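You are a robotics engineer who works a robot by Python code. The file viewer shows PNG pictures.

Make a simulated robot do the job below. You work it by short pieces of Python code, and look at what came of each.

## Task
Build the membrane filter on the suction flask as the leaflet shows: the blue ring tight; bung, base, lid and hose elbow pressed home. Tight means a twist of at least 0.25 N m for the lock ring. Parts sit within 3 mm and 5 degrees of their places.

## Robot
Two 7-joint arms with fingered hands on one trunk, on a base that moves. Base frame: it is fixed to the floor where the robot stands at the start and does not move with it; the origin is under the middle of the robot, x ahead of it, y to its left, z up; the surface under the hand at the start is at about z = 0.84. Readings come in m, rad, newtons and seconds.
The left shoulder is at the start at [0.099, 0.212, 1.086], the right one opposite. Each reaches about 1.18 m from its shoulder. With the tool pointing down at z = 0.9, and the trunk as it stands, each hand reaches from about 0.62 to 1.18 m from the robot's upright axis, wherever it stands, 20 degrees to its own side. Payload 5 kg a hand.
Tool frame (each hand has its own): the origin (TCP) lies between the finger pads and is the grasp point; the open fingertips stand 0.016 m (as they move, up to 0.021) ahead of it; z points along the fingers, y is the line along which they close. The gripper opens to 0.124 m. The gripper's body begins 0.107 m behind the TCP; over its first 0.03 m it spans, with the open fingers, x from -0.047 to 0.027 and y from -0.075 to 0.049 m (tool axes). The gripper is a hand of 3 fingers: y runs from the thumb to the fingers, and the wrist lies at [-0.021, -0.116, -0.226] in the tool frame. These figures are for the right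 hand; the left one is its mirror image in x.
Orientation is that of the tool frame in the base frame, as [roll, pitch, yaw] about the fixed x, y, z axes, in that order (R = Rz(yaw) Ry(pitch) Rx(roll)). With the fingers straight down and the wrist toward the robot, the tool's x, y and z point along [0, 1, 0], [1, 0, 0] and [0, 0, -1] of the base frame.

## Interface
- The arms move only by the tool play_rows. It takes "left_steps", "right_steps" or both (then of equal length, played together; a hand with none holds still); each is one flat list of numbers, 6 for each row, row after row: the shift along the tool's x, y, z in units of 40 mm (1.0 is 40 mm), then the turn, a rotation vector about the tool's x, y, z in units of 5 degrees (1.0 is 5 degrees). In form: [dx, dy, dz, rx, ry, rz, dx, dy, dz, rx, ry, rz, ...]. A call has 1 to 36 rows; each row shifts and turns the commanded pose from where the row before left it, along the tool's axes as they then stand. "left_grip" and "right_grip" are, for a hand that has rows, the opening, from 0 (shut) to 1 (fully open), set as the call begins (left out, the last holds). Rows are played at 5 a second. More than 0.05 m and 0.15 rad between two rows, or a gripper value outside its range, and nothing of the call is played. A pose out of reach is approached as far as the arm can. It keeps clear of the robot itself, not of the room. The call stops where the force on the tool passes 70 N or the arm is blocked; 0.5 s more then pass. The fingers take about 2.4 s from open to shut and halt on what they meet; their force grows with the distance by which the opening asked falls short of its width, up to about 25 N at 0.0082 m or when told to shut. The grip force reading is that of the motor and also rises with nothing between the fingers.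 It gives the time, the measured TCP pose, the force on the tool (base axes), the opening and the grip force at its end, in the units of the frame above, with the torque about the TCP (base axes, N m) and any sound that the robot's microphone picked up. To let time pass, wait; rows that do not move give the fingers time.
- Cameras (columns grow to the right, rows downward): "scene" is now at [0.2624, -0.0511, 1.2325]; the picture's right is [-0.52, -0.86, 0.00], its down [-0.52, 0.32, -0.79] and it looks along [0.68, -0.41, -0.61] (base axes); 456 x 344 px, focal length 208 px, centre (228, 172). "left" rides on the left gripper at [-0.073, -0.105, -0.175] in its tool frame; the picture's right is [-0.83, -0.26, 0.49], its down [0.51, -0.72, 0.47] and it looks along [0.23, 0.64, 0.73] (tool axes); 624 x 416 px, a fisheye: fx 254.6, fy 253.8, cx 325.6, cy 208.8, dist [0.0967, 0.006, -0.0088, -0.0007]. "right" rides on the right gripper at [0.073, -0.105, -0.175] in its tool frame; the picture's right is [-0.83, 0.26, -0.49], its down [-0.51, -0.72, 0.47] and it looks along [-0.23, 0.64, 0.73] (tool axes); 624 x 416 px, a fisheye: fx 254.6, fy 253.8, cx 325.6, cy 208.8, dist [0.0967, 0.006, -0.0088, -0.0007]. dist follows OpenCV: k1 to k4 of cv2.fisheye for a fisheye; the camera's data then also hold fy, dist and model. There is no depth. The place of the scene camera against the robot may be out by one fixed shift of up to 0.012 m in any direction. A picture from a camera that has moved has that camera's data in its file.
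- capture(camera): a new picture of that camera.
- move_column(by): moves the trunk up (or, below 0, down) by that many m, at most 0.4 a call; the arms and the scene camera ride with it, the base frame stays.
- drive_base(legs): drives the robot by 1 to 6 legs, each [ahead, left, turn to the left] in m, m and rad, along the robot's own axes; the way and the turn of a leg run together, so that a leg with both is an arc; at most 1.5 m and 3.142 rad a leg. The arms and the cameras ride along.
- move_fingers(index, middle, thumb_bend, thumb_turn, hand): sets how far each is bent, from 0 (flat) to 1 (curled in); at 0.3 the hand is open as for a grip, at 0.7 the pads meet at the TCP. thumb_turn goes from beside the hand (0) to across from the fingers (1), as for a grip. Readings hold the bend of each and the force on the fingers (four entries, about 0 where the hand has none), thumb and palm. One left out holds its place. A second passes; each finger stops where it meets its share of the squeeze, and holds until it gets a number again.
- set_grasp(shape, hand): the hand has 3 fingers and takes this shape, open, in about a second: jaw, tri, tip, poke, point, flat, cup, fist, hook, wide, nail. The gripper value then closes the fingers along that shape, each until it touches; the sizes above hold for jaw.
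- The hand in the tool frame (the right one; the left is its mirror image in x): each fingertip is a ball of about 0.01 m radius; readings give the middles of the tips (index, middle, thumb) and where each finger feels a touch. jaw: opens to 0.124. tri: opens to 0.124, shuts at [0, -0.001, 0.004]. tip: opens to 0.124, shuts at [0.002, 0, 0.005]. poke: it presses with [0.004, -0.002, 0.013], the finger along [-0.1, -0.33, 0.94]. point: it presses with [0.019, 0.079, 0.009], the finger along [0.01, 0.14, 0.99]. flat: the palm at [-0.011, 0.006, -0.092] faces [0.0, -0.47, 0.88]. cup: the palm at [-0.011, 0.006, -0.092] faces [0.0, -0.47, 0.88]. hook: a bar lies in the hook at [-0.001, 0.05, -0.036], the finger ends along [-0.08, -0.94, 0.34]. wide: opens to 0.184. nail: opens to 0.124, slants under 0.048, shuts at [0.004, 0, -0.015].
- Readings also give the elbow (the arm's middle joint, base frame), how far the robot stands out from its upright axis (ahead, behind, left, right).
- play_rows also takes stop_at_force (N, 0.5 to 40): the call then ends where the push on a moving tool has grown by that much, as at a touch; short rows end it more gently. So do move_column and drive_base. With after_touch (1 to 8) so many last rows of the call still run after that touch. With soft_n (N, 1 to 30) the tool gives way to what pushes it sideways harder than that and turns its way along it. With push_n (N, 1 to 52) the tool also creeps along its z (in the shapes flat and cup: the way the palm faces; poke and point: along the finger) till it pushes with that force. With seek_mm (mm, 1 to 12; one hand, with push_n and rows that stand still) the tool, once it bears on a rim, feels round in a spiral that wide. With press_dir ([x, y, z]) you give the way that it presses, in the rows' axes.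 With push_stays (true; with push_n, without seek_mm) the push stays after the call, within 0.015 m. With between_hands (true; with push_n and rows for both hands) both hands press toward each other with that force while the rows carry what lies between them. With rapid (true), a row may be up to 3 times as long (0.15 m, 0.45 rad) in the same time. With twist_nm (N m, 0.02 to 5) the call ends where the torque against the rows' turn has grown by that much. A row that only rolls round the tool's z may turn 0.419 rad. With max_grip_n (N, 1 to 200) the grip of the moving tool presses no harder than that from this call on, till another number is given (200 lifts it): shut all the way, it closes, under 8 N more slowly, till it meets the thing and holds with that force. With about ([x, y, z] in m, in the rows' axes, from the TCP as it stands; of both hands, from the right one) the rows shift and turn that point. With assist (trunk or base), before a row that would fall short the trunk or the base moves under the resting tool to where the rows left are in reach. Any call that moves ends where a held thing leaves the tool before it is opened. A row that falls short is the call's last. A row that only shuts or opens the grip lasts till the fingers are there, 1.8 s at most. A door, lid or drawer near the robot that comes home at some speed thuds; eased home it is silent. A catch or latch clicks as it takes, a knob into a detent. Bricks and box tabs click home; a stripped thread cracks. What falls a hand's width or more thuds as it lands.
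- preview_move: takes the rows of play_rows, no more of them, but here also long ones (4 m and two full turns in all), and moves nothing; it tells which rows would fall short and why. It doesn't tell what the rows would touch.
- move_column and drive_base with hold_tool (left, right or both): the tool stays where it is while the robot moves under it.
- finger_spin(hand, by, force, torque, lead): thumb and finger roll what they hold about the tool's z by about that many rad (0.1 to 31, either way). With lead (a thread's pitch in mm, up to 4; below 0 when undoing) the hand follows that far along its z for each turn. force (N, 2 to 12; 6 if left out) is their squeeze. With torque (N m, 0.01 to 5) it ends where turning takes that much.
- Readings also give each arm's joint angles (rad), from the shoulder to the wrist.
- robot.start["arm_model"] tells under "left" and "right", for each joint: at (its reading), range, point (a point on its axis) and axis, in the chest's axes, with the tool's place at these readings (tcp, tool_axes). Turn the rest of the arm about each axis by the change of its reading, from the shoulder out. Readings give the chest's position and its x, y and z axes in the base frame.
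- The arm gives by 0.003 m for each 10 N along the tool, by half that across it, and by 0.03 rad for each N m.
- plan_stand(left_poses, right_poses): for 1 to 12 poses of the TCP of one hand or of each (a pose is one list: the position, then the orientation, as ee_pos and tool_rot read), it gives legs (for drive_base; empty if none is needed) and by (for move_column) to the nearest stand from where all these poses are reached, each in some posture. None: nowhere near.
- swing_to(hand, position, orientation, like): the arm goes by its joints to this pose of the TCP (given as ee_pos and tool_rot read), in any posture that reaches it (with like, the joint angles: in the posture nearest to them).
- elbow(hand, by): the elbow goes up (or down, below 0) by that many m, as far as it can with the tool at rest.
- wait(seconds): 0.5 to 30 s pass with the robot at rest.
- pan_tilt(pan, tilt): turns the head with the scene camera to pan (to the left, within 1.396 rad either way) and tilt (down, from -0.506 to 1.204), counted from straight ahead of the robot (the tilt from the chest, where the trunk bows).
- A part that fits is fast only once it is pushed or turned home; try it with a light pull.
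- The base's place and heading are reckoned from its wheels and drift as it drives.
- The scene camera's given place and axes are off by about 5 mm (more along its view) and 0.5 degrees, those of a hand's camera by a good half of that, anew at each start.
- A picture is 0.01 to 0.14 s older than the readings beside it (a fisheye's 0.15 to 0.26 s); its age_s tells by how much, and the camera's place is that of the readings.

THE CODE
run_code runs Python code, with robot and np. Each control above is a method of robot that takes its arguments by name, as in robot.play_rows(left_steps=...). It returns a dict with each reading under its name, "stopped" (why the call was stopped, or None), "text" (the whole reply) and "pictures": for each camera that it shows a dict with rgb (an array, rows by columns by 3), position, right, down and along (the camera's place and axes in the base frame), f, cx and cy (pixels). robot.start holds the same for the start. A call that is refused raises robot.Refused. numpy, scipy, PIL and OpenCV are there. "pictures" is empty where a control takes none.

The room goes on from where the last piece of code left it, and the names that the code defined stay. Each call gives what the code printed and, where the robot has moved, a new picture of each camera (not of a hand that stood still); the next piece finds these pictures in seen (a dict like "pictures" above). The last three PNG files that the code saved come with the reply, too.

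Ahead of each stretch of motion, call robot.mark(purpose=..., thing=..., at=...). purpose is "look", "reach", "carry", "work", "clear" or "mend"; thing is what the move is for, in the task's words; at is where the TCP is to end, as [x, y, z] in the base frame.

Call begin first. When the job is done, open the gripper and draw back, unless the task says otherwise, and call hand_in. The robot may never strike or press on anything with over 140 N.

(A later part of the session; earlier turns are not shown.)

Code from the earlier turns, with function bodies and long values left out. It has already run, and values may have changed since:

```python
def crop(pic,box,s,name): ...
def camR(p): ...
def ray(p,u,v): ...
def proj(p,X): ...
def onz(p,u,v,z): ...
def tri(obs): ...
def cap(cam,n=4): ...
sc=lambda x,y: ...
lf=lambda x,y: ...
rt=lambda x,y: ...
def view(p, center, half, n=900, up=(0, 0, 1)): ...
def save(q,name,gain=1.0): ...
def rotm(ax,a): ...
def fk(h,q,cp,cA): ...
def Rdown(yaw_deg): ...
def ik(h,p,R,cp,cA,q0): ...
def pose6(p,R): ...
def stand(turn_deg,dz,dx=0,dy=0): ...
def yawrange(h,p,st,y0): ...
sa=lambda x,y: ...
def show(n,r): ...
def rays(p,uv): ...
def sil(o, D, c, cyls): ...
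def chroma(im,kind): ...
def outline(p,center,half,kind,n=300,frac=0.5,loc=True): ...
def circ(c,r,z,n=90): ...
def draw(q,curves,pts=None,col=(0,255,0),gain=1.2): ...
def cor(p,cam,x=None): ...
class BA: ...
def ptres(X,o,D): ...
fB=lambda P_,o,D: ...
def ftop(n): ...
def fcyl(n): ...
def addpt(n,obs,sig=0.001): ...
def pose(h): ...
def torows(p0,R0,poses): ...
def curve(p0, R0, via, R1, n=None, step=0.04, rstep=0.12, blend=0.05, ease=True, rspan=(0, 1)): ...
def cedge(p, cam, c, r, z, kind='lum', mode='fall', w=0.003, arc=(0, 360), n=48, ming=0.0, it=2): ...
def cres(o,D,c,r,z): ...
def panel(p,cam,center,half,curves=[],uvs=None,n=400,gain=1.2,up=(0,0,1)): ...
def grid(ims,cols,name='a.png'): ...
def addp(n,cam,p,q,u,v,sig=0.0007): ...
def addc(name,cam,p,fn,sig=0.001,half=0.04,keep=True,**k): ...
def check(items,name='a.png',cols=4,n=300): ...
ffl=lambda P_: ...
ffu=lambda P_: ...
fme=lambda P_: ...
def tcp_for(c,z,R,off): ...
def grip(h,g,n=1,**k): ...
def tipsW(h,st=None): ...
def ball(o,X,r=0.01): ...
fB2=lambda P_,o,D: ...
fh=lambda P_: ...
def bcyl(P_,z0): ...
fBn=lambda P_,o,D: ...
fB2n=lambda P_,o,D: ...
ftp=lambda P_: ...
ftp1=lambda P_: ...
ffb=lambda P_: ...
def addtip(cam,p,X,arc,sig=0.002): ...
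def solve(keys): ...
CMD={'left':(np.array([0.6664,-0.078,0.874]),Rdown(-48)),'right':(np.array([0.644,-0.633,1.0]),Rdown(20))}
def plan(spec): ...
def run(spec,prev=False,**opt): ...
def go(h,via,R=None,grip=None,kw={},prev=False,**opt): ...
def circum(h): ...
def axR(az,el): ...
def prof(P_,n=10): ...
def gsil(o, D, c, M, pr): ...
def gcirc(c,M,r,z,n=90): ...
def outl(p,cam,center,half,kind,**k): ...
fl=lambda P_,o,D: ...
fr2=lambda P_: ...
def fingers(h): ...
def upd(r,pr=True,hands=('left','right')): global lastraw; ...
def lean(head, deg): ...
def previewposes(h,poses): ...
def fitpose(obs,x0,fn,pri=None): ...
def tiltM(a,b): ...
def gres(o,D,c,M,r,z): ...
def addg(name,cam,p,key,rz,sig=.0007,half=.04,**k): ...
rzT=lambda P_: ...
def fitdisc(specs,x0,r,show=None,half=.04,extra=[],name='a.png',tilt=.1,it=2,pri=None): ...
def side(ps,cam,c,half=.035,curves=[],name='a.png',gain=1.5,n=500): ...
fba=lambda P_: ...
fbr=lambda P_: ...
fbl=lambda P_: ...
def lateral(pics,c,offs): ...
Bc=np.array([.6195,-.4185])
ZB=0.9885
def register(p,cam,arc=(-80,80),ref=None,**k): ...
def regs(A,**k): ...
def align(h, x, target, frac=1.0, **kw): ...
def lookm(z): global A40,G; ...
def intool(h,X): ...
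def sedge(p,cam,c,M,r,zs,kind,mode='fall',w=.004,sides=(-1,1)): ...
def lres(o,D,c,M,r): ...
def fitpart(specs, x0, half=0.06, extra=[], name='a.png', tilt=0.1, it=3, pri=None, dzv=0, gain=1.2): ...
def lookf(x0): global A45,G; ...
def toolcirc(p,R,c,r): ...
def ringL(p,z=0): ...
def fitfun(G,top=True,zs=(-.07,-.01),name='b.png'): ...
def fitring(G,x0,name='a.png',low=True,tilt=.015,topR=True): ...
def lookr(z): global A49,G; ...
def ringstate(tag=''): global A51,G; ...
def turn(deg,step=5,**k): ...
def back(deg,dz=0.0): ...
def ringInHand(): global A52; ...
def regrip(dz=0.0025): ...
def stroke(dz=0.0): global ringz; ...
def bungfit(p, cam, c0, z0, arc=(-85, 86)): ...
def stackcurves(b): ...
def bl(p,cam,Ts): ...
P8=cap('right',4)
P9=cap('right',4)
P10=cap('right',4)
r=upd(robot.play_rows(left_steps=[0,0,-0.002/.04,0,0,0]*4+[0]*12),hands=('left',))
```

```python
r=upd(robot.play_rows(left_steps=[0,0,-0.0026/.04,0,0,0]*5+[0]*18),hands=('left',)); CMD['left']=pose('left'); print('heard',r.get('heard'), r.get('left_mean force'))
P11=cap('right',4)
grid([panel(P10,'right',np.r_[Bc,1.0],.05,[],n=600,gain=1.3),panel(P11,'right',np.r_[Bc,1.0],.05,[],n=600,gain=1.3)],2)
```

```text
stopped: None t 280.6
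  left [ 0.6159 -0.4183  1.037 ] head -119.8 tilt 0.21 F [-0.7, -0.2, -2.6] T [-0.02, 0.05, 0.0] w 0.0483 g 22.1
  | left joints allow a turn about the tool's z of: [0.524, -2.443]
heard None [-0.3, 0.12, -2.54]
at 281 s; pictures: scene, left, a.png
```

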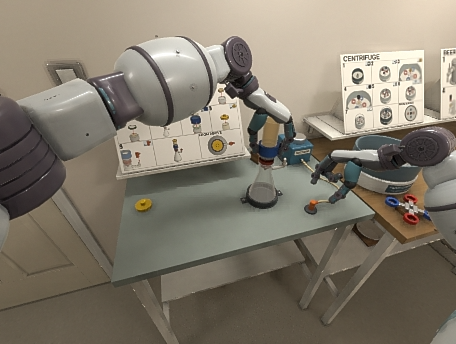

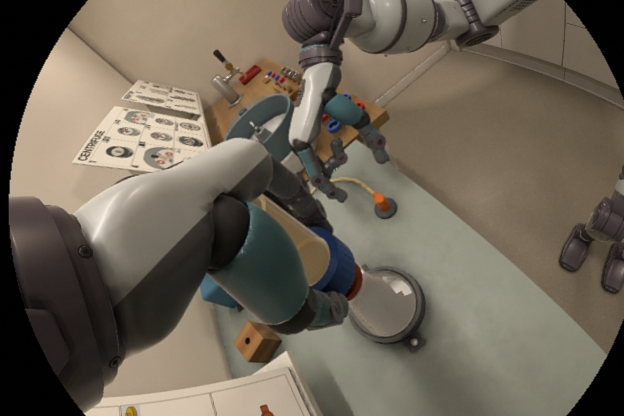

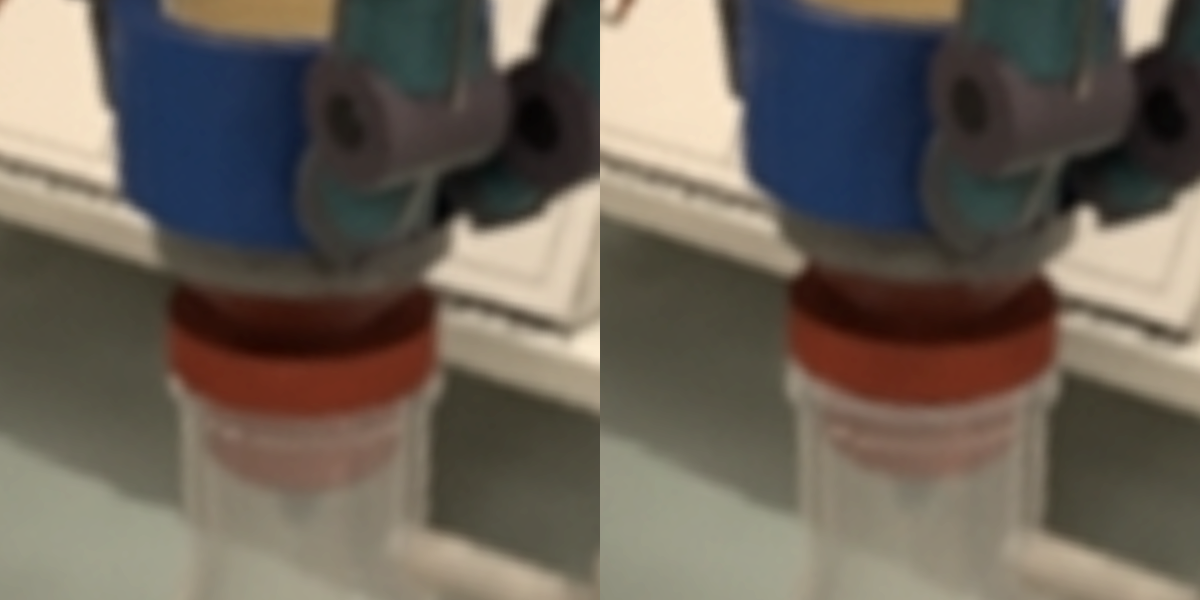

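```python
CMD['left']=pose('left'); p0,R0=CMD['left']
robot.mark(purpose='mend',thing='bung (lift it fully clear of the flask)',at=(p0+[0,0,.075]).round(4).tolist())
go('left',[p0+[0,0,.075]],prev=True,kw=dict(step=.012))
r=go('left',[p0+[0,0,.075]],kw=dict(step=.012)); print(r.get('heard'))
P12=cap('right',4); S12=cap('scene',4)
grid([panel(P12,'right',np.r_[Bc,1.045],.09,[],n=700,gain=1.3),panel(S12,'scene',np.r_[Bc,1.045],.12,[],n=700,gain=1.3)],2)
```

```text
9 rows: every row is in reach
left fingertips at the last pose, as now bent (base frame): [[0.592, -0.443, 1.107], [0.613, -0.456, 1.107], [0.636, -0.387, 1.108]]
stopped: None t 282.9
  left [ 0.6164 -0.4193  1.1109] head -119.8 tilt 0.21 F [0.5, -0.2, -1.6] T [0.06, 0.0, -0.02] w 0.0484 g 19.1
  | left joints allow a turn about the tool's z of: [0.524, -1.571]
  err mm [ 0.5 -1.  -1.1]
None
at 283 s; pictures: scene, left, a.png
```

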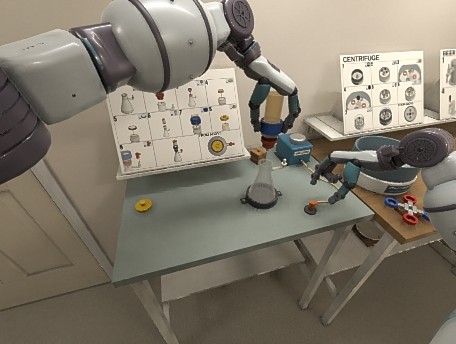

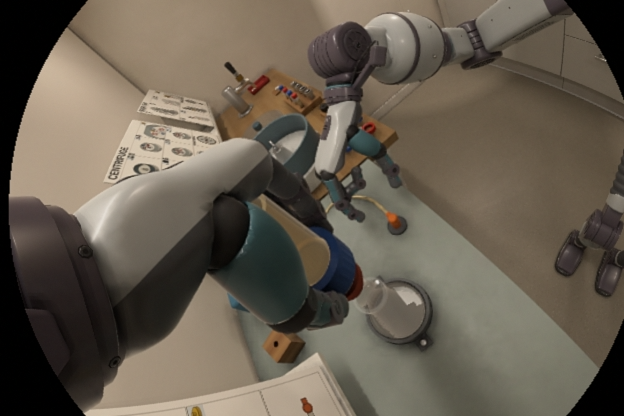

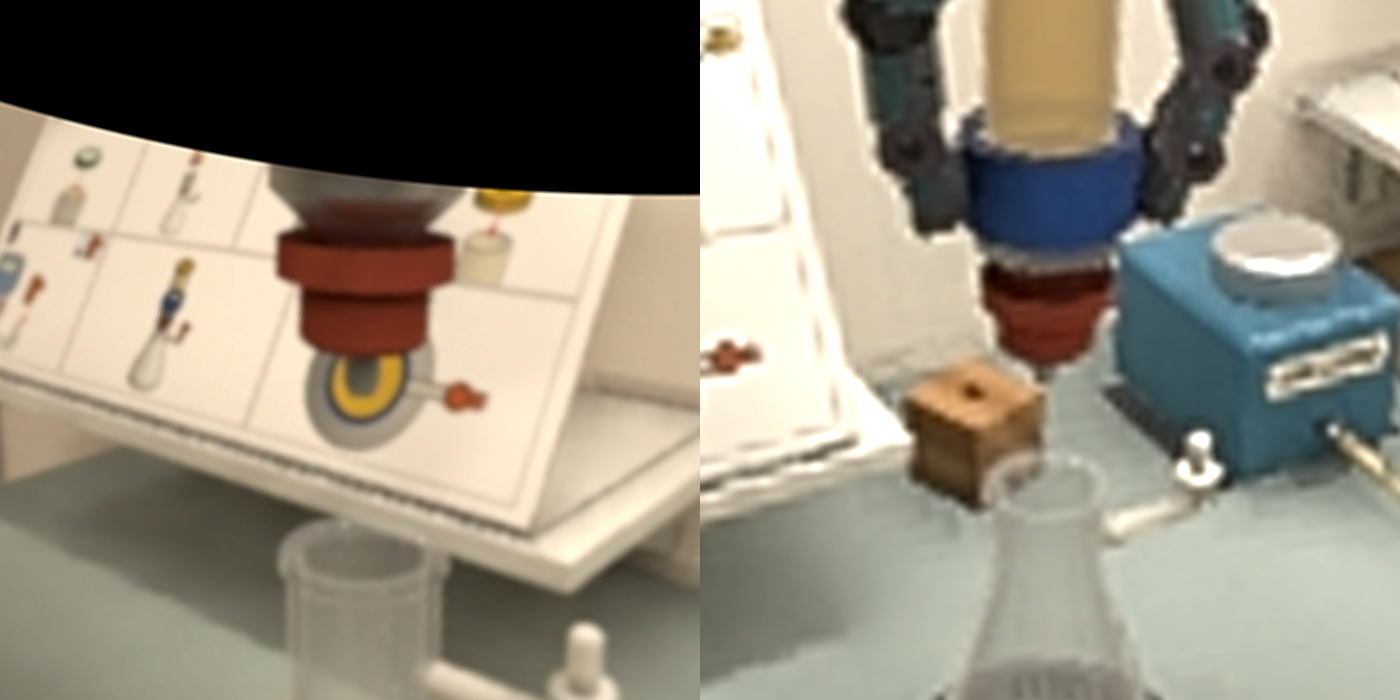

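```python
p0,R0=CMD['left']; t=p0.copy(); t[2]=1.0555
robot.mark(purpose='mend',thing='bung (back into the flask neck)',at=[0.616,-0.4185,1.034])
r=go('left',[t],kw=dict(step=.012)); print(r.get('heard'))
P13=cap('right',4); S13=cap('scene',4); L13=cap('left',4)
def vline(x,y,z0,z1): return np.c_[np.full(20,x),np.full(20,y),np.linspace(z0,z1,20)]
grid([panel(P13,'right',np.r_[Bc,.995],.04,[],n=640,gain=1.3),panel(S13,'scene',np.r_[Bc,.995],.04,[],n=640,gain=1.1),panel(L13,'left',np.r_[Bc,.995],.04,[],n=640,gain=1.3)],2)
```

```text
stopped: None t 284.8
  left [ 0.6186 -0.4183  1.0532] head -119.8 tilt 0.21 F [-1.0, -0.4, -2.4] T [-0.03, 0.06, 0.0] w 0.0484 g 19.5
  | left joints allow a turn about the tool's z of: [0.524, -1.571]
  err mm [ 2.7  0.  -2.3]
None
at 285 s; pictures: scene, left, a.png
```

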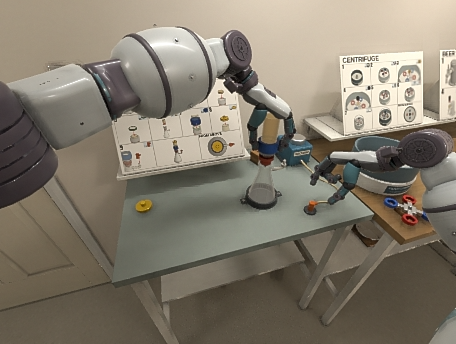

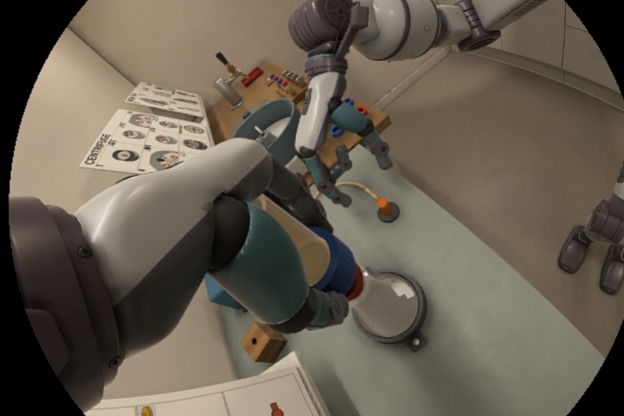

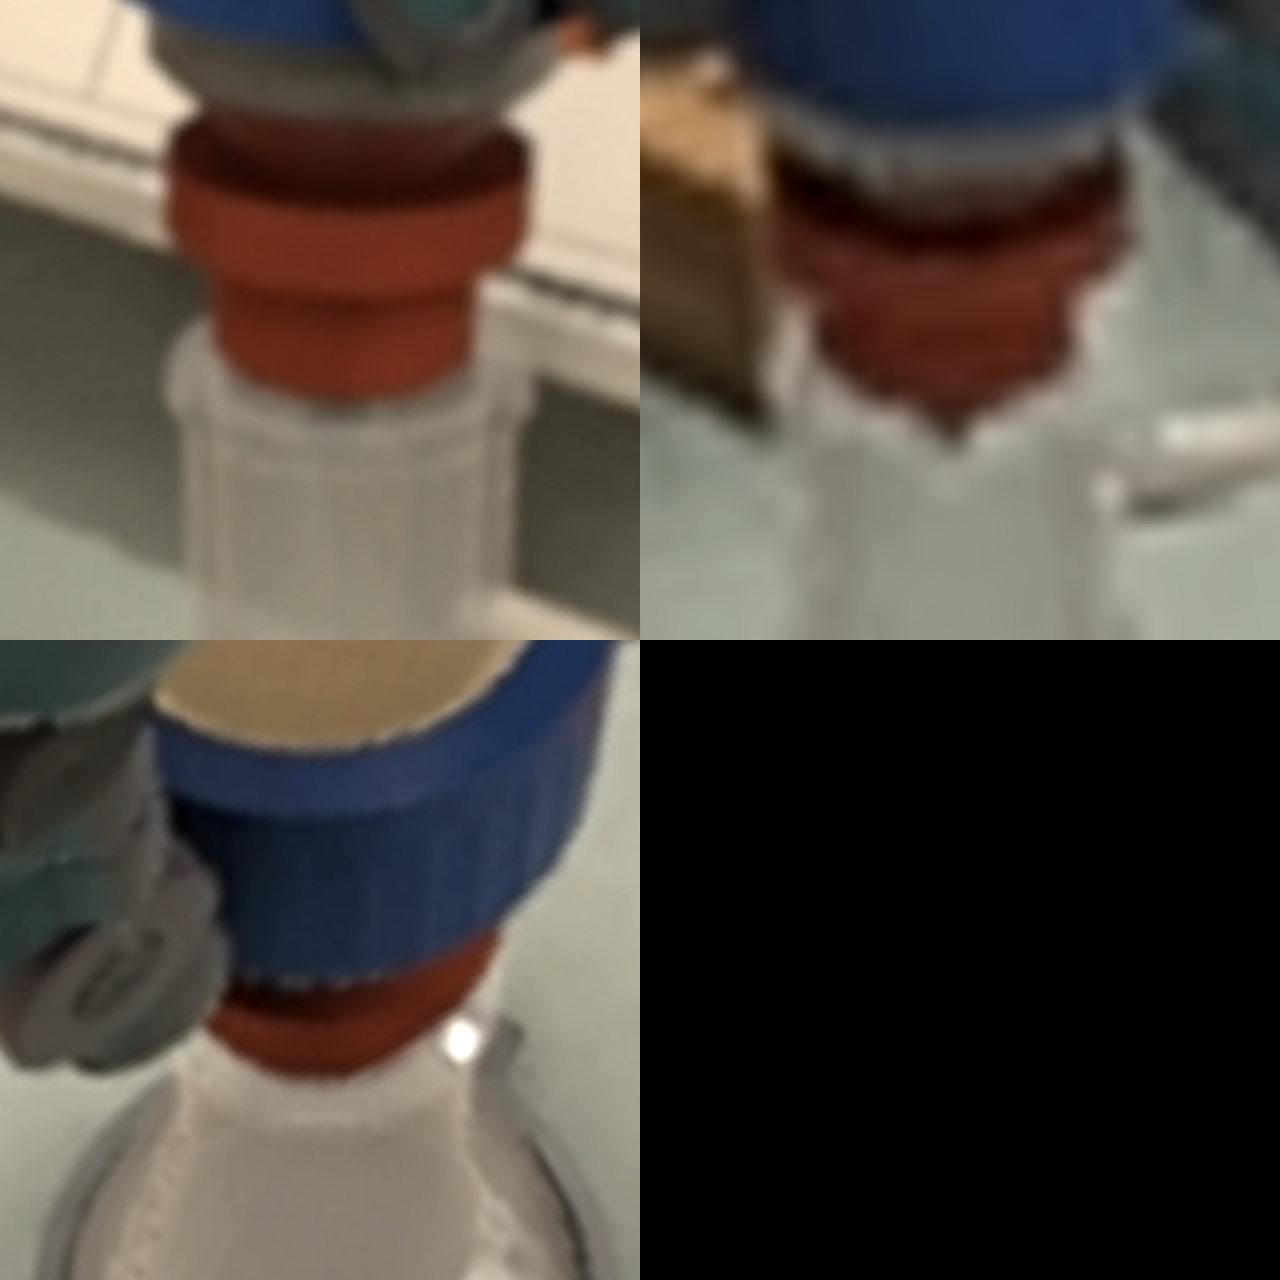

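```python
p0,R0=CMD['left']; t=p0+np.array([0,-0.0009,-0.024])
r=go('left',[np.r_[t[:2],p0[2]-.002],t],kw=dict(step=.003,blend=.001),stop_at_force=10); print(r.get('heard'))
```

```text
stopped: None t 287.3
  left [ 0.6158 -0.4198  1.0351] head -119.8 tilt 0.27 F [0.6, 1.7, 4.7] T [-0.06, 0.02, -0.01] w 0.0484 g 19.5
  | left joints allow a turn about the tool's z of: [0.524, -2.443]
  err mm [-0.1 -0.6  3.6]
None
at 287 s; pictures: scene, left
```

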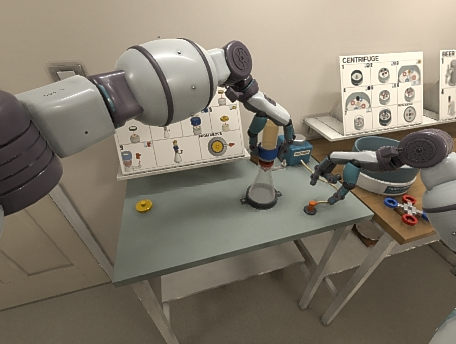

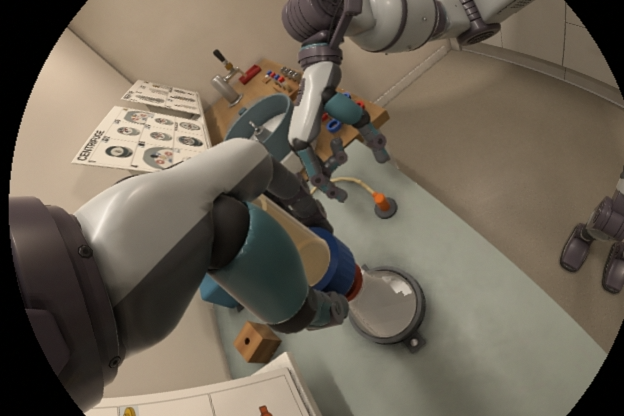

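```python
robot.mark(purpose='work',thing='bung (press home)',at=[0.6158,-0.4198,1.034])
r=upd(robot.play_rows(left_steps=[0]*6*9,push_n=28),hands=('left',)); CMD['left']=pose('left'); print('heard',r.get('heard'), r.get('left_mean force')); fingers('left')
P14=cap('right',4)
grid([panel(P10,'right',np.r_[Bc,1.0],.05,[],n=600,gain=1.3),panel(P14,'right',np.r_[Bc,1.0],.05,[],n=600,gain=1.3)],2)
```

```text
stopped: None t 289.3
  left [ 0.6144 -0.4205  1.0327] head -119.7 tilt 0.52 F [2.9, 3.0, 26.7] T [0.04, -0.06, 0.0] w 0.0493 g 22.4
  | left joints allow a turn about the tool's z of: [0.524, -2.443]
heard None [1.52, 2.17, 21.19]
  tips [[-0.0087, 0.0312, 0.0048], [0.0158, 0.0331, 0.0042], [0.0, -0.038, 0.0035]] ff [14.5, 11.2, 0.0, 0.0, 26.9, 0.1] bend [0.56, 0.55, 0.54, 1.0] touch [[-0.0061, 0.025, 0.0038], [0.0139, 0.027, 0.004], [0.0014, -0.0303, 0.004]]
at 289 s; pictures: scene, a.png
```

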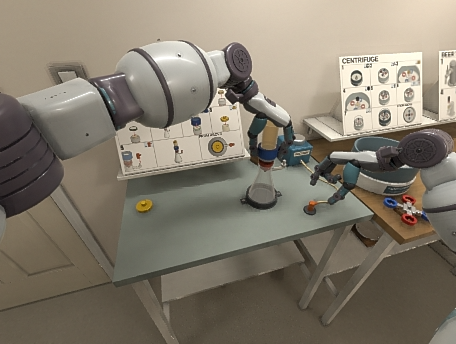

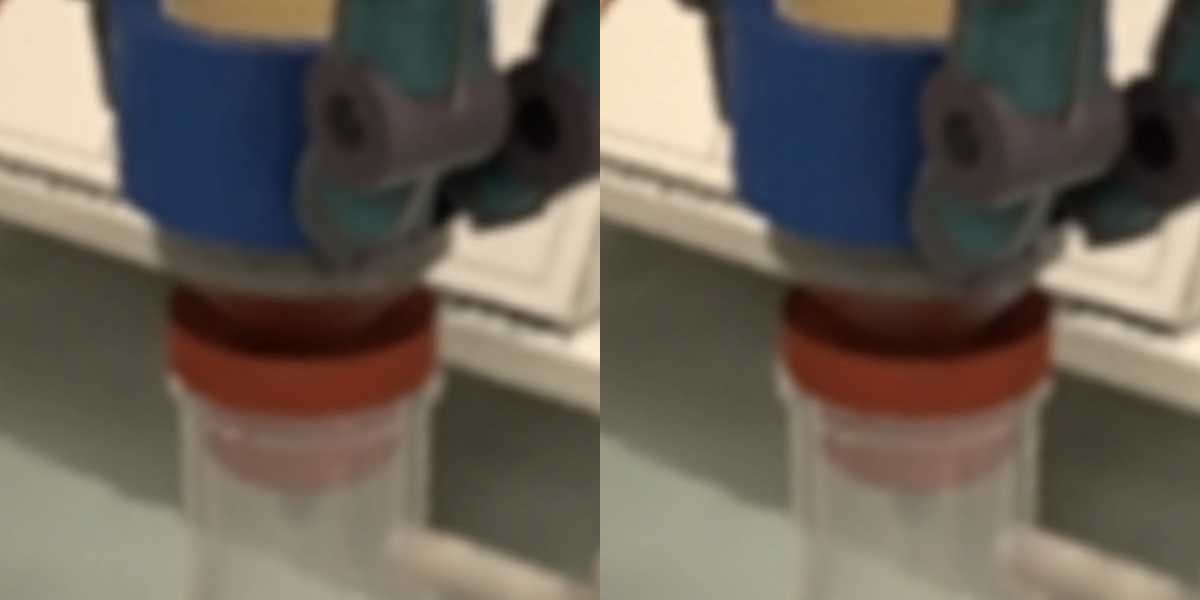

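```python
robot.mark(purpose='mend',thing='bung (fingertips onto the top of the ring, to press harder)',at=[0.615,-0.42,1.067])
r=upd(robot.play_rows(left_steps=[0,0,-0.0045/.04,0,0,0]*3),hands=('left',))
grip('left',0.066/0.124,1); CMD['left']=pose('left'); p0,R0=CMD['left']
R1=Rdown(-120); t=tcp_for((0.6195,-0.4195),1.069,R1,(0.004,0.001)); print(t)
r=go('left',[t],R1,kw=dict(step=.01))
grip('left',0.032/0.124,3,max_grip_n=12)
P15=cap('right',4); L15=cap('left',4); S15=cap('scene',4)
grid([panel(P15,'right',np.r_[Bc,1.03],.06,[],n=600,gain=1.3),panel(S15,'scene',np.r_[Bc,1.06],.09,[],n=600,gain=1.1)],2)
```

```text
stopped: None t 290.4
  left [ 0.6162 -0.4207  1.0346] head -119.8 tilt 0.18 F [-0.7, 2.0, 0.9] T [-0.03, -0.03, 0.0] w 0.0488 g 20.7
  | left joints allow a turn about the tool's z of: [0.524, -2.443]
stopped: None t 291.8
  left [ 0.6151 -0.4214  1.0328] head -119.8 tilt 0.18 F [-0.6, 0.3, -0.1] T [-0.03, 0.0, 0.01] w 0.0661 g 0.0
  | left joints allow a turn about the tool's z of: [0.524, -2.443]
  tips [[-0.008, 0.0416, 0.0048], [0.0151, 0.0427, 0.006], [0.0002, -0.0447, 0.0039]] ff [0.0, 0.0, 0.1, 0.1, 0.1, 0.1] bend [0.49, 0.49, 0.48, 1.0] touch None
[ 0.6165 -0.4166  1.069 ]
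stopped: None t 293.4
  left [ 0.6186 -0.4173  1.0701] head -119.8 tilt 0.29 F [0.4, 0.1, -0.4] T [0.02, 0.0, 0.03] w 0.0664 g 0.1
  | left joints allow a turn about the tool's z of: [0.524, -1.92]
  err mm [ 2.1 -0.7  1.1]
stopped: None t 295.0
  left [ 0.6184 -0.4158  1.0697] head -119.8 tilt 0.29 F [-0.9, -0.5, 0.0] T [-0.04, -0.01, -0.02] w 0.0389 g 9.1
  | left joints allow a turn about the tool's z of: [0.524, -1.92]
  tips [[-0.0093, 0.0273, 0.006], [0.0153, 0.0284, 0.005], [-0.0006, -0.0287, 0.0026]] ff [3.6, 2.9, 0.0, 0.0, 6.3, 0.1] bend [0.59, 0.58, 0.57, 1.0] touch [[-0.004, 0.0208, 0.0049], [0.0133, 0.0224, 0.0053], [0.0012, -0.0204, 0.0032]]
at 295 s; pictures: scene, left, a.png
```

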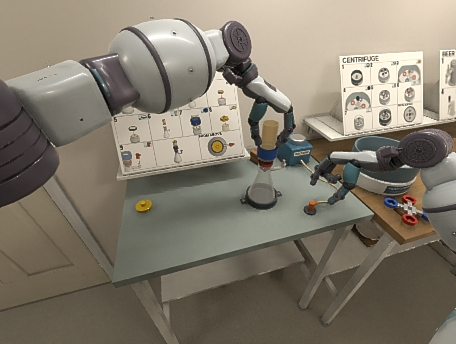

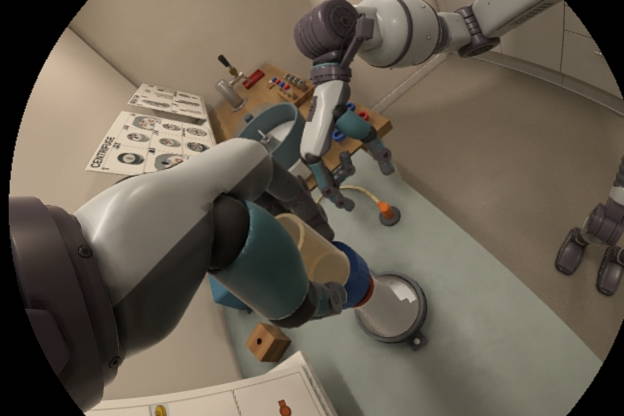

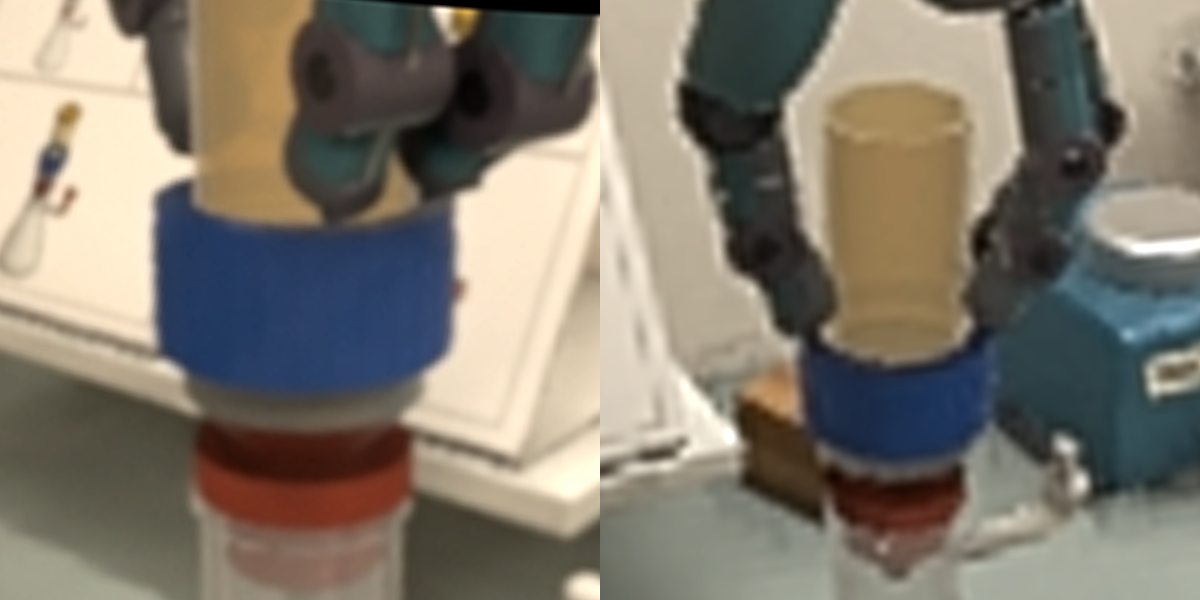

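```python
robot.mark(purpose='work',thing='bung (press home through the ring)',at=[0.6184,-0.4158,1.063])
CMD['left']=pose('left'); p0,R0=CMD['left']
r=go('left',[p0+[0,0,-.034]],kw=dict(n=12,ease=False),stop_at_force=40); fingers('left'); print('heard',r.get('heard'))
P16=cap('right',4)
grid([panel(P15,'right',np.r_[Bc,1.03],.06,[],n=600,gain=1.3),panel(P16,'right',np.r_[Bc,1.03],.06,[],n=600,gain=1.3)],2)
```

```text
stopped: stopped in row 11 (left hand): the force on the tool changed by as much as was asked; the commanded pose now lies on the row's line, as far along as the tool got t 297.7
  left [ 0.6177 -0.4161  1.066 ] head -119.4 tilt 1.02 F [-1.1, 0.8, 3.4] T [-0.06, 0.06, -0.01] w 0.037 g 11.7
  | left joints allow a turn about the tool's z of: [0.524, -2.443] | stopped in row 11 (left hand): the force on the tool changed by as much as was asked; the commanded pose now lies on the row's line, as far along as the tool got
  (cmd resynced)
  tips [[-0.0076, 0.0261, 0.0039], [0.0163, 0.0281, 0.0033], [-0.0001, -0.0276, 0.0026]] ff [6.9, 5.3, 0.0, 0.1, 10.1, 0.0] bend [0.6, 0.58, 0.59, 1.0] touch [[-0.0043, 0.0212, 0.0035], [0.0137, 0.0223, 0.0049], [0.0004, -0.0207, 0.0036]]
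heard None
at 298 s; pictures: scene, left, a.png
```

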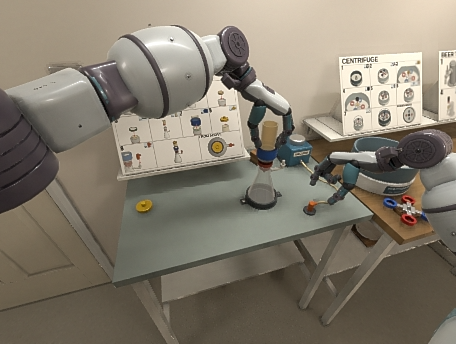

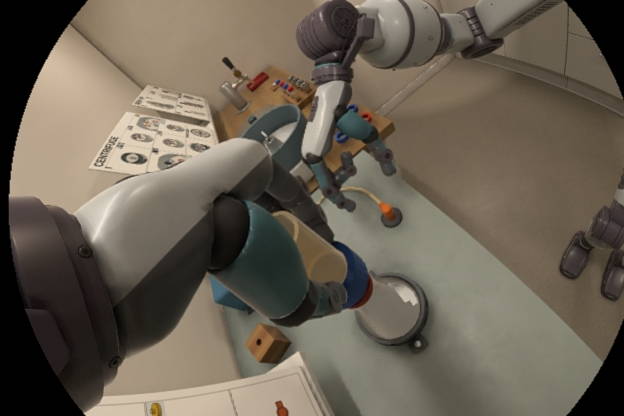

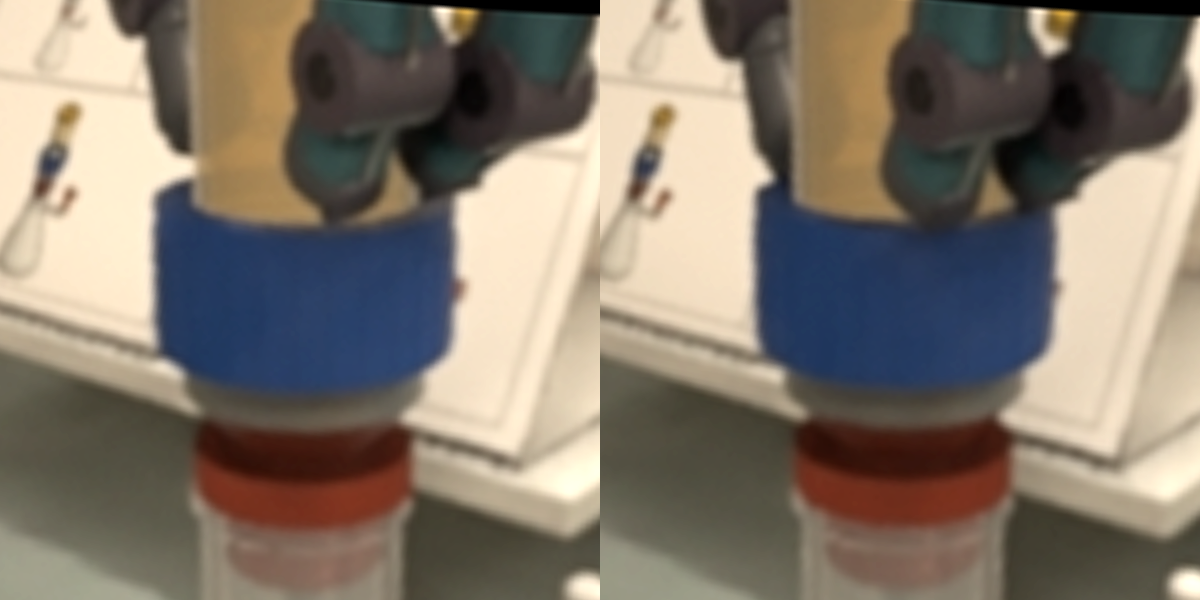

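```python
robot.mark(purpose='work',thing='bung (check with a light pull)',at=[0.6177,-0.4161,1.071])
r=upd(robot.play_rows(left_steps=[0,0,-0.002/.04,0,0,0]*4+[0]*18),hands=('left',)); CMD['left']=pose('left'); print('heard',r.get('heard'), r.get('left_mean force'))
P17=cap('right',4)
grid([panel(P16,'right',np.r_[Bc,1.0],.05,[],n=600,gain=1.3),panel(P17,'right',np.r_[Bc,1.0],.05,[],n=600,gain=1.3)],2)
```

```text
stopped: None t 299.7
  left [ 0.6169 -0.416   1.0693] head -119.9 tilt 0.15 F [0.2, -1.1, -0.1] T [-0.05, 0.04, -0.02] w 0.0374 g 8.6
  | left joints allow a turn about the tool's z of: [0.524, -2.618]
heard None [-0.24, -0.89, -0.31]
at 300 s; pictures: scene, left, a.png
```

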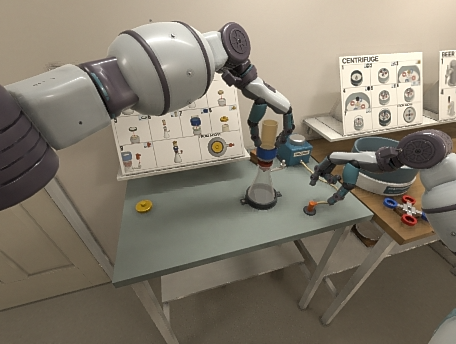

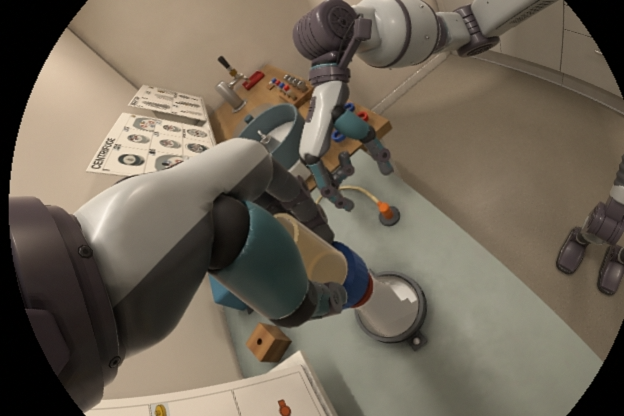

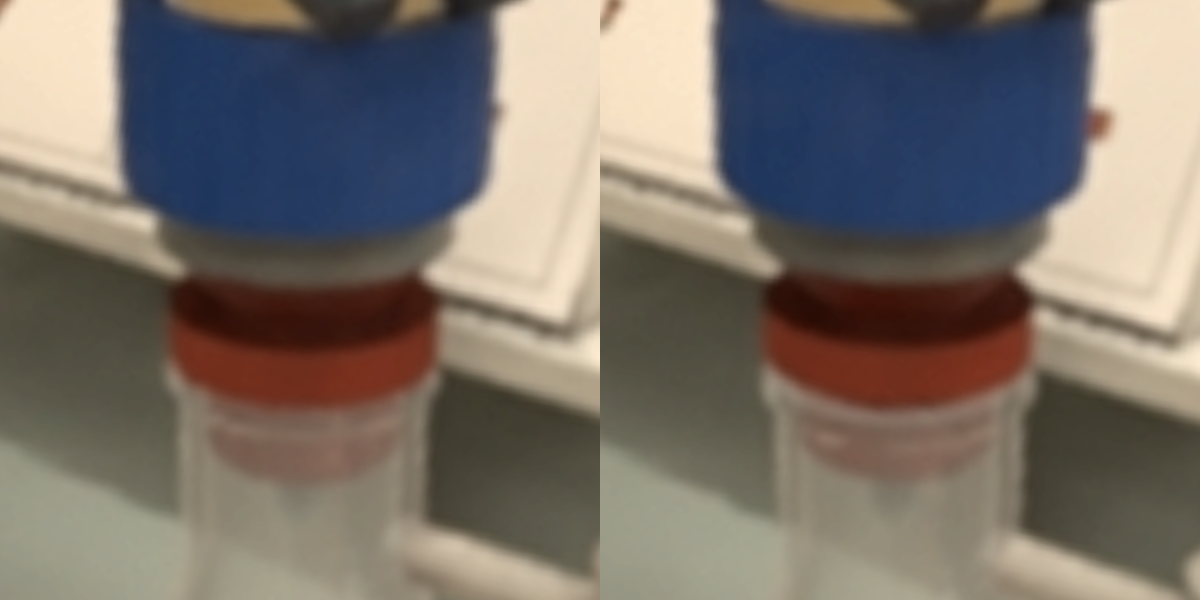

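```python
r=upd(robot.play_rows(left_steps=[0,0,-0.00167/.04,0,0,0]*3+[0]*18),hands=('left',)); CMD['left']=pose('left'); print('heard',r.get('heard'), r.get('left_mean force')); fingers('left')
P18=cap('right',4)
grid([panel(P17,'right',np.r_[Bc,1.0],.05,[],n=600,gain=1.3),panel(P18,'right',np.r_[Bc,1.0],.05,[],n=600,gain=1.3)],2)
```

```text
stopped: None t 301.0
  left [ 0.6167 -0.4157  1.0755] head -119.9 tilt 0.12 F [0.4, 0.0, -1.9] T [-0.02, 0.06, 0.04] w 0.0359 g 12.2
  | left joints allow a turn about the tool's z of: [0.524, -2.443]
heard None [-0.39, -0.18, -2.24]
  tips [[-0.0092, 0.0255, 0.0046], [0.0158, 0.0283, 0.0049], [-0.0003, -0.0282, 0.003]] ff [5.1, 5.2, 0.0, 0.0, 9.7, 0.0] bend [0.6, 0.58, 0.59, 1.0] touch [[-0.0039, 0.0211, 0.0047], [0.0135, 0.0225, 0.0047], [0.0019, -0.0197, 0.0032]]
at 301 s; pictures: scene, left, a.png
```

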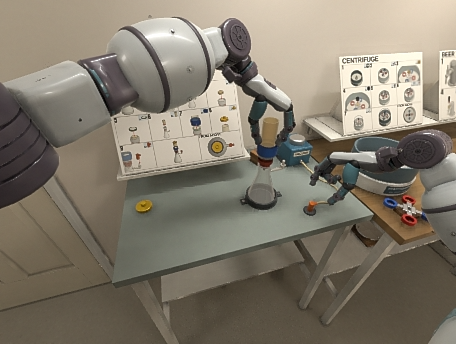

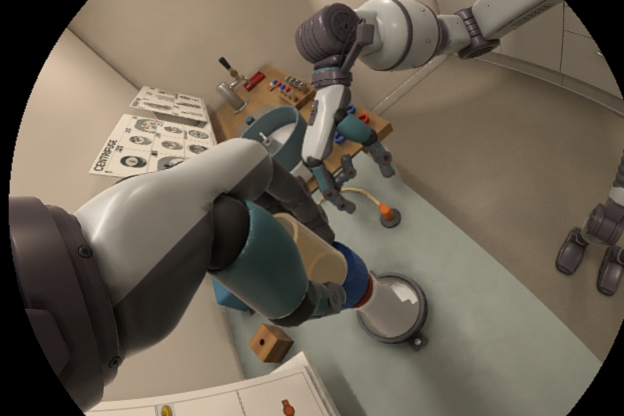

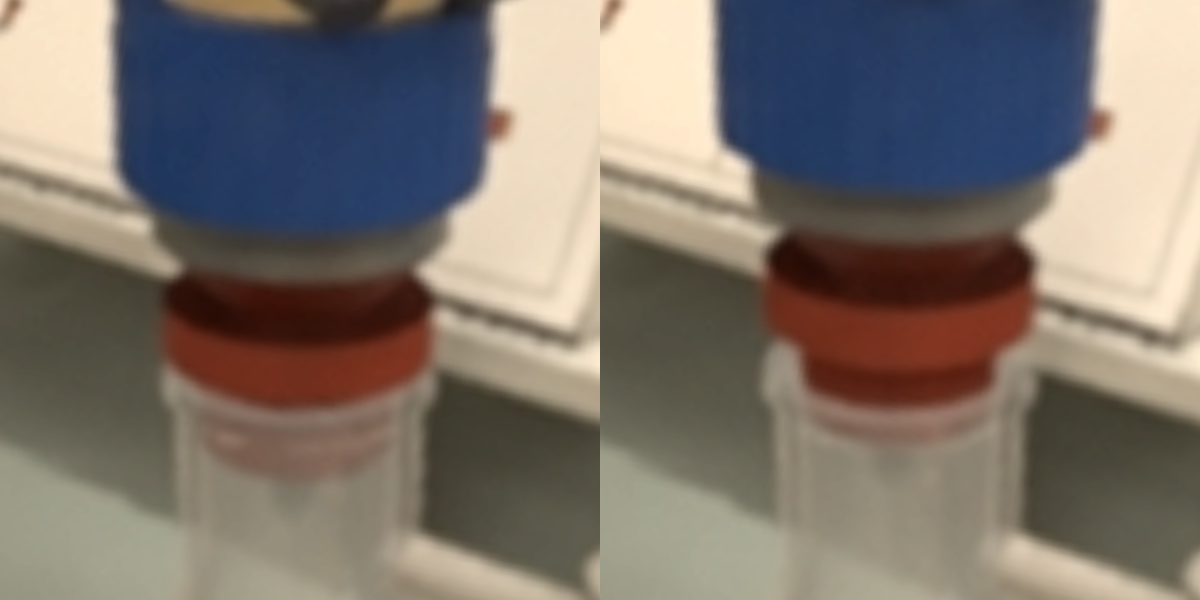

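```python
Rb2=lean(-15,-72)
tg=np.array([0.6185,-0.4188,1.0050])-Rb2@np.array([0.001,0,0.004]); print(tg)
robot.mark(purpose='mend',thing='bung (fingertips onto its own head)',at=tg.round(4).tolist())
CMD['right']=pose('right'); CMD['left']=pose('left'); pl0,Rl0=CMD['left']
spec={'right':dict(via=[np.array([0.55,-0.525,1.015]),tg-Rb2[:,2]*0.06,tg],R=Rb2,grip=0.070/0.124,kw=dict(step=.022,rspan=(0,.75))),
      'left':dict(via=[pl0+[0,0,-0.0105]],R=Rl0)}
run(spec,prev=True)
r=run(spec); fingers('right'); print(r.get('heard'))
P19=cap('right',4); L19=cap('left',4); T=tipsW('right'); print(T.round(4))
bs=np.array([0.6195,-0.4186,ZB+.002])
grid([panel(P19,'right',np.r_[Bc,1.005],.06,stackcurves(bs)+bl(P19,'right',T[[0,2]]),n=700,gain=1.3),panel(P19,'right',np.r_[Bc,1.005],.06,[],n=700,gain=1.5),panel(L19,'left',np.r_[Bc,1.005],.07,stackcurves(bs)+bl(L19,'left',T[[0,2]]),n=700,gain=1.3)],2)
```

```text
[ 0.6174 -0.4228  1.0053]
13 rows: every row is in reach
left fingertips at the last pose, as now bent (base frame): [[0.597, -0.434, 1.061], [0.617, -0.449, 1.061], [0.632, -0.392, 1.063]]
right fingertips at the last pose, as now bent (base frame): [[0.66, -0.429, 1.004], [0.598, -0.478, 1.011], [0.575, -0.408, 1.004]]
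stopped: None t 304.1
  right [ 0.6175 -0.4215  1.0079] head -15.3 tilt 71.79 F [0.3, -0.3, -0.1] T [-0.02, -0.01, -0.03] w 0.0694 g 0.1
  left [ 0.6177 -0.4154  1.0669] head -119.9 tilt 0.15 F [-0.7, -1.1, -1.1] T [-0.04, -0.01, 0.02] w 0.0372 g 11.7
  | left joints allow a turn about the tool's z of: [0.524, -2.443] | right joints allow a turn about the tool's z of: [2.618, -3.316]
  err mm [0.1 1.3 2.6]
  err mm [1.  0.3 1.9]
  tips [[-0.0006, 0.0447, 0.0053], [-0.0133, -0.0039, -0.0571], [0.0, -0.0462, 0.0038]] ff [0.1, 0.1, 0.1, 0.0, 0.1, 0.0] bend [0.47, 0.93, 0.48, 1.0] touch None
None
[[ 0.6619 -0.4286  1.0058]
 [ 0.5983 -0.4768  1.0131]
 [ 0.5739 -0.4058  1.0066]]
at 304 s; pictures: scene, right, left, a.png
```

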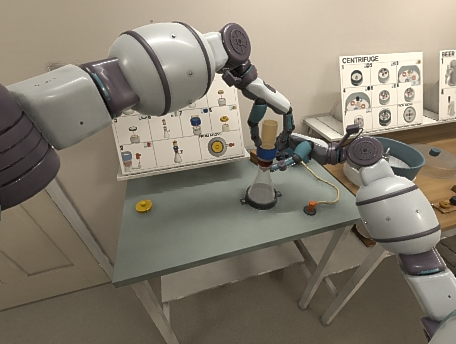

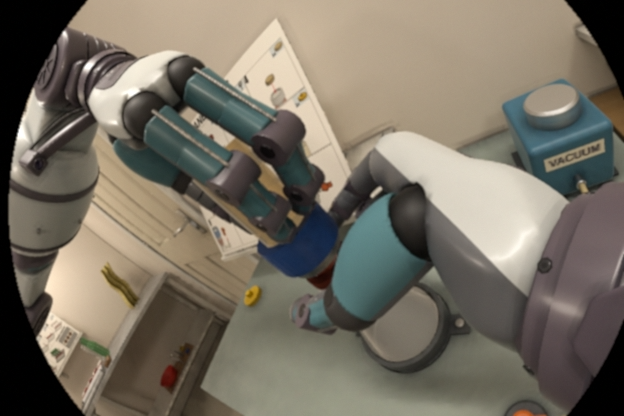

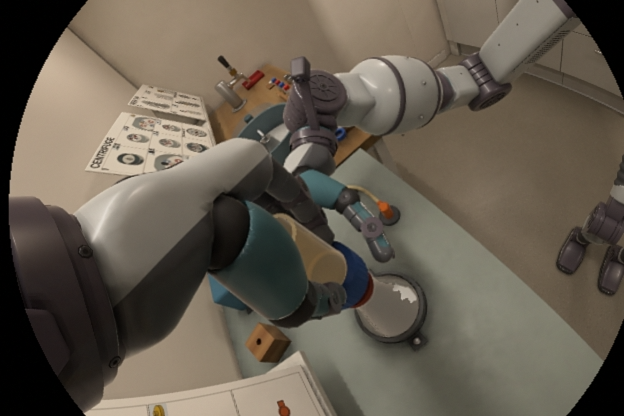

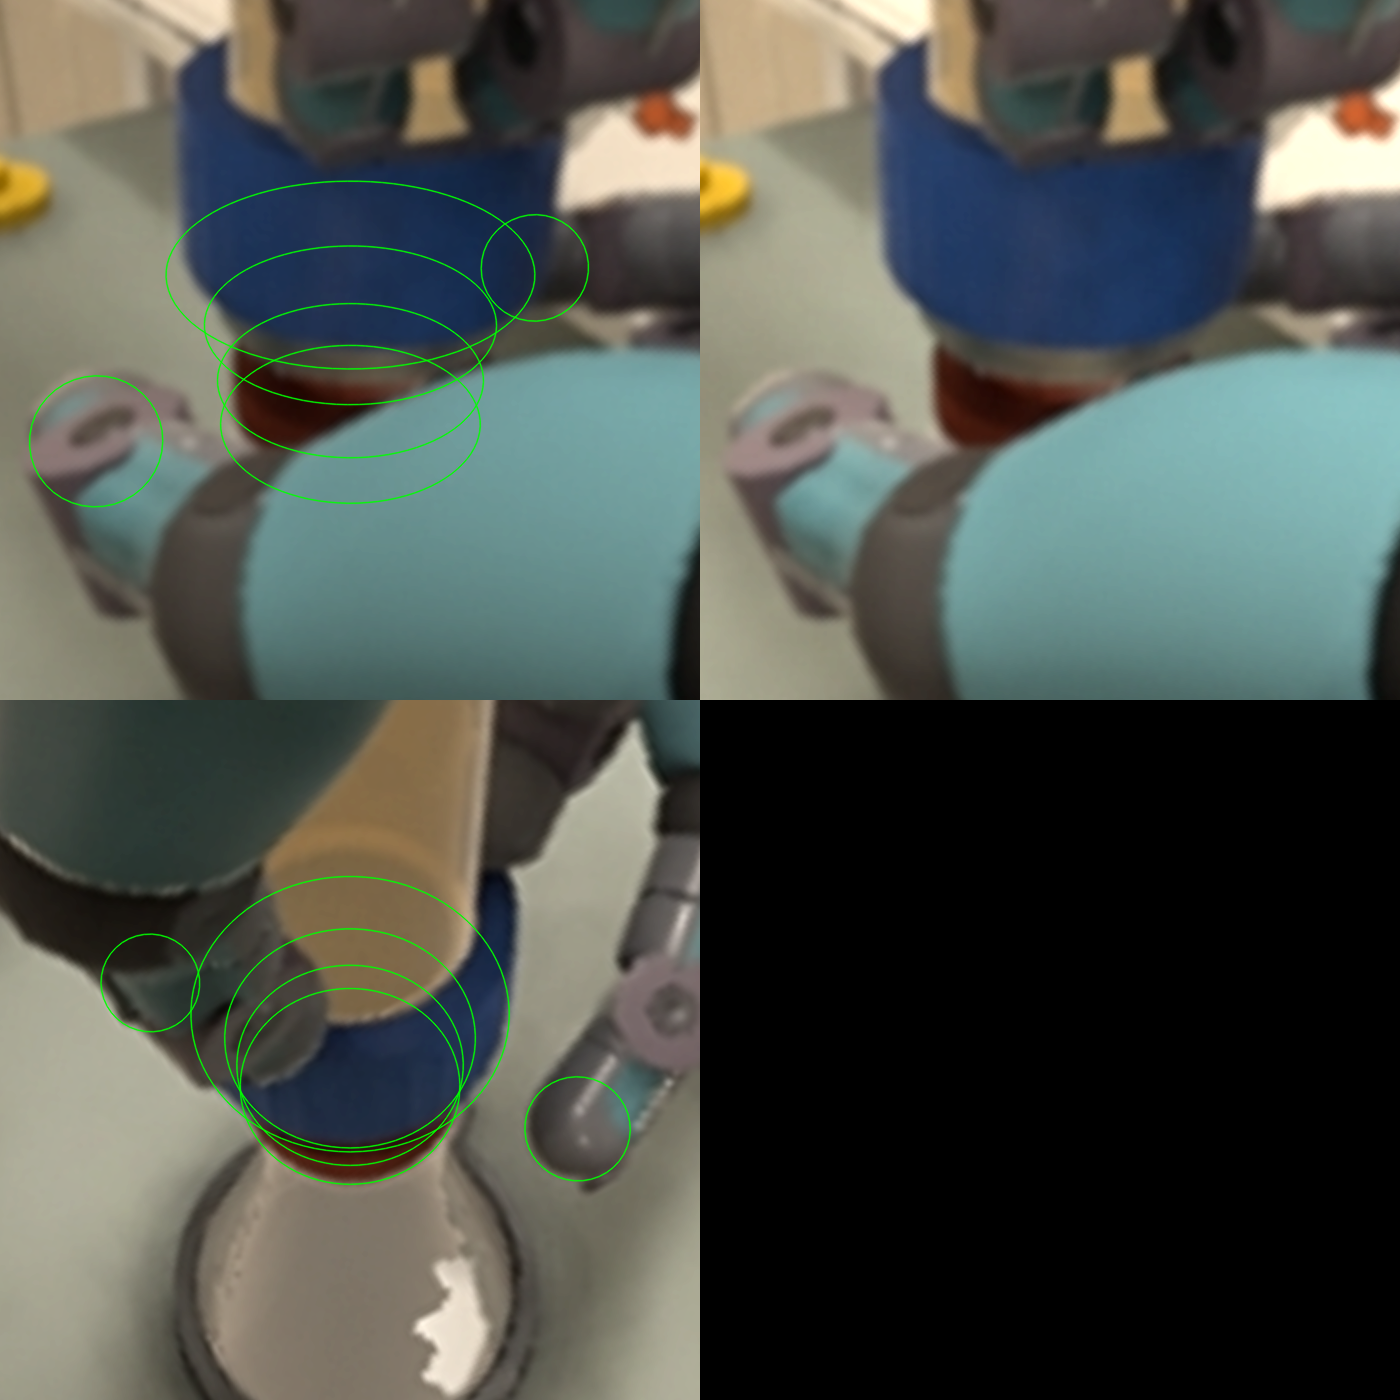

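```python
pr0,Rr0=CMD['right']; pl0,Rl0=CMD['left']
spec={'right':dict(via=[pr0+Rr0[:,1]*0.0015+[0,0,-.0015]],R=Rr0,grip=0.037/0.124,kw=dict(n=5,ease=False)),'left':dict(via=[pl0+[0,0,-0.002]],R=Rl0,kw=dict(n=5,ease=False))}
r=run(spec); fingers('right'); print(r.get('heard'))
```

```text
stopped: None t 306.4
  right [ 0.6183 -0.4236  1.0046] head -15.3 tilt 71.79 F [1.5, 2.0, -0.3] T [0.03, 0.03, -0.01] w 0.0401 g 9.9
  left [ 0.6176 -0.4163  1.0674] head -120.0 tilt 0.33 F [-2.1, -1.2, 2.5] T [-0.09, 0.06, -0.05] w 0.0373 g 11.9
  | left joints allow a turn about the tool's z of: [0.524, -2.618] | right joints allow a turn about the tool's z of: [2.618, -3.316]
  err mm [-0.6 -0.4  0.8]
  (cmd resynced)
  tips [[0.0018, 0.0295, 0.0049], [-0.0129, -0.0026, -0.071], [0.0007, -0.0291, 0.0028]] ff [8.5, 0.0, 0.0, 0.1, 7.0, 0.0] bend [0.57, 1.0, 0.57, 1.0] touch [[0.0034, 0.0227, 0.0049], None, [-0.0004, -0.0219, 0.0031]]
None
at 306 s; pictures: scene, right
```

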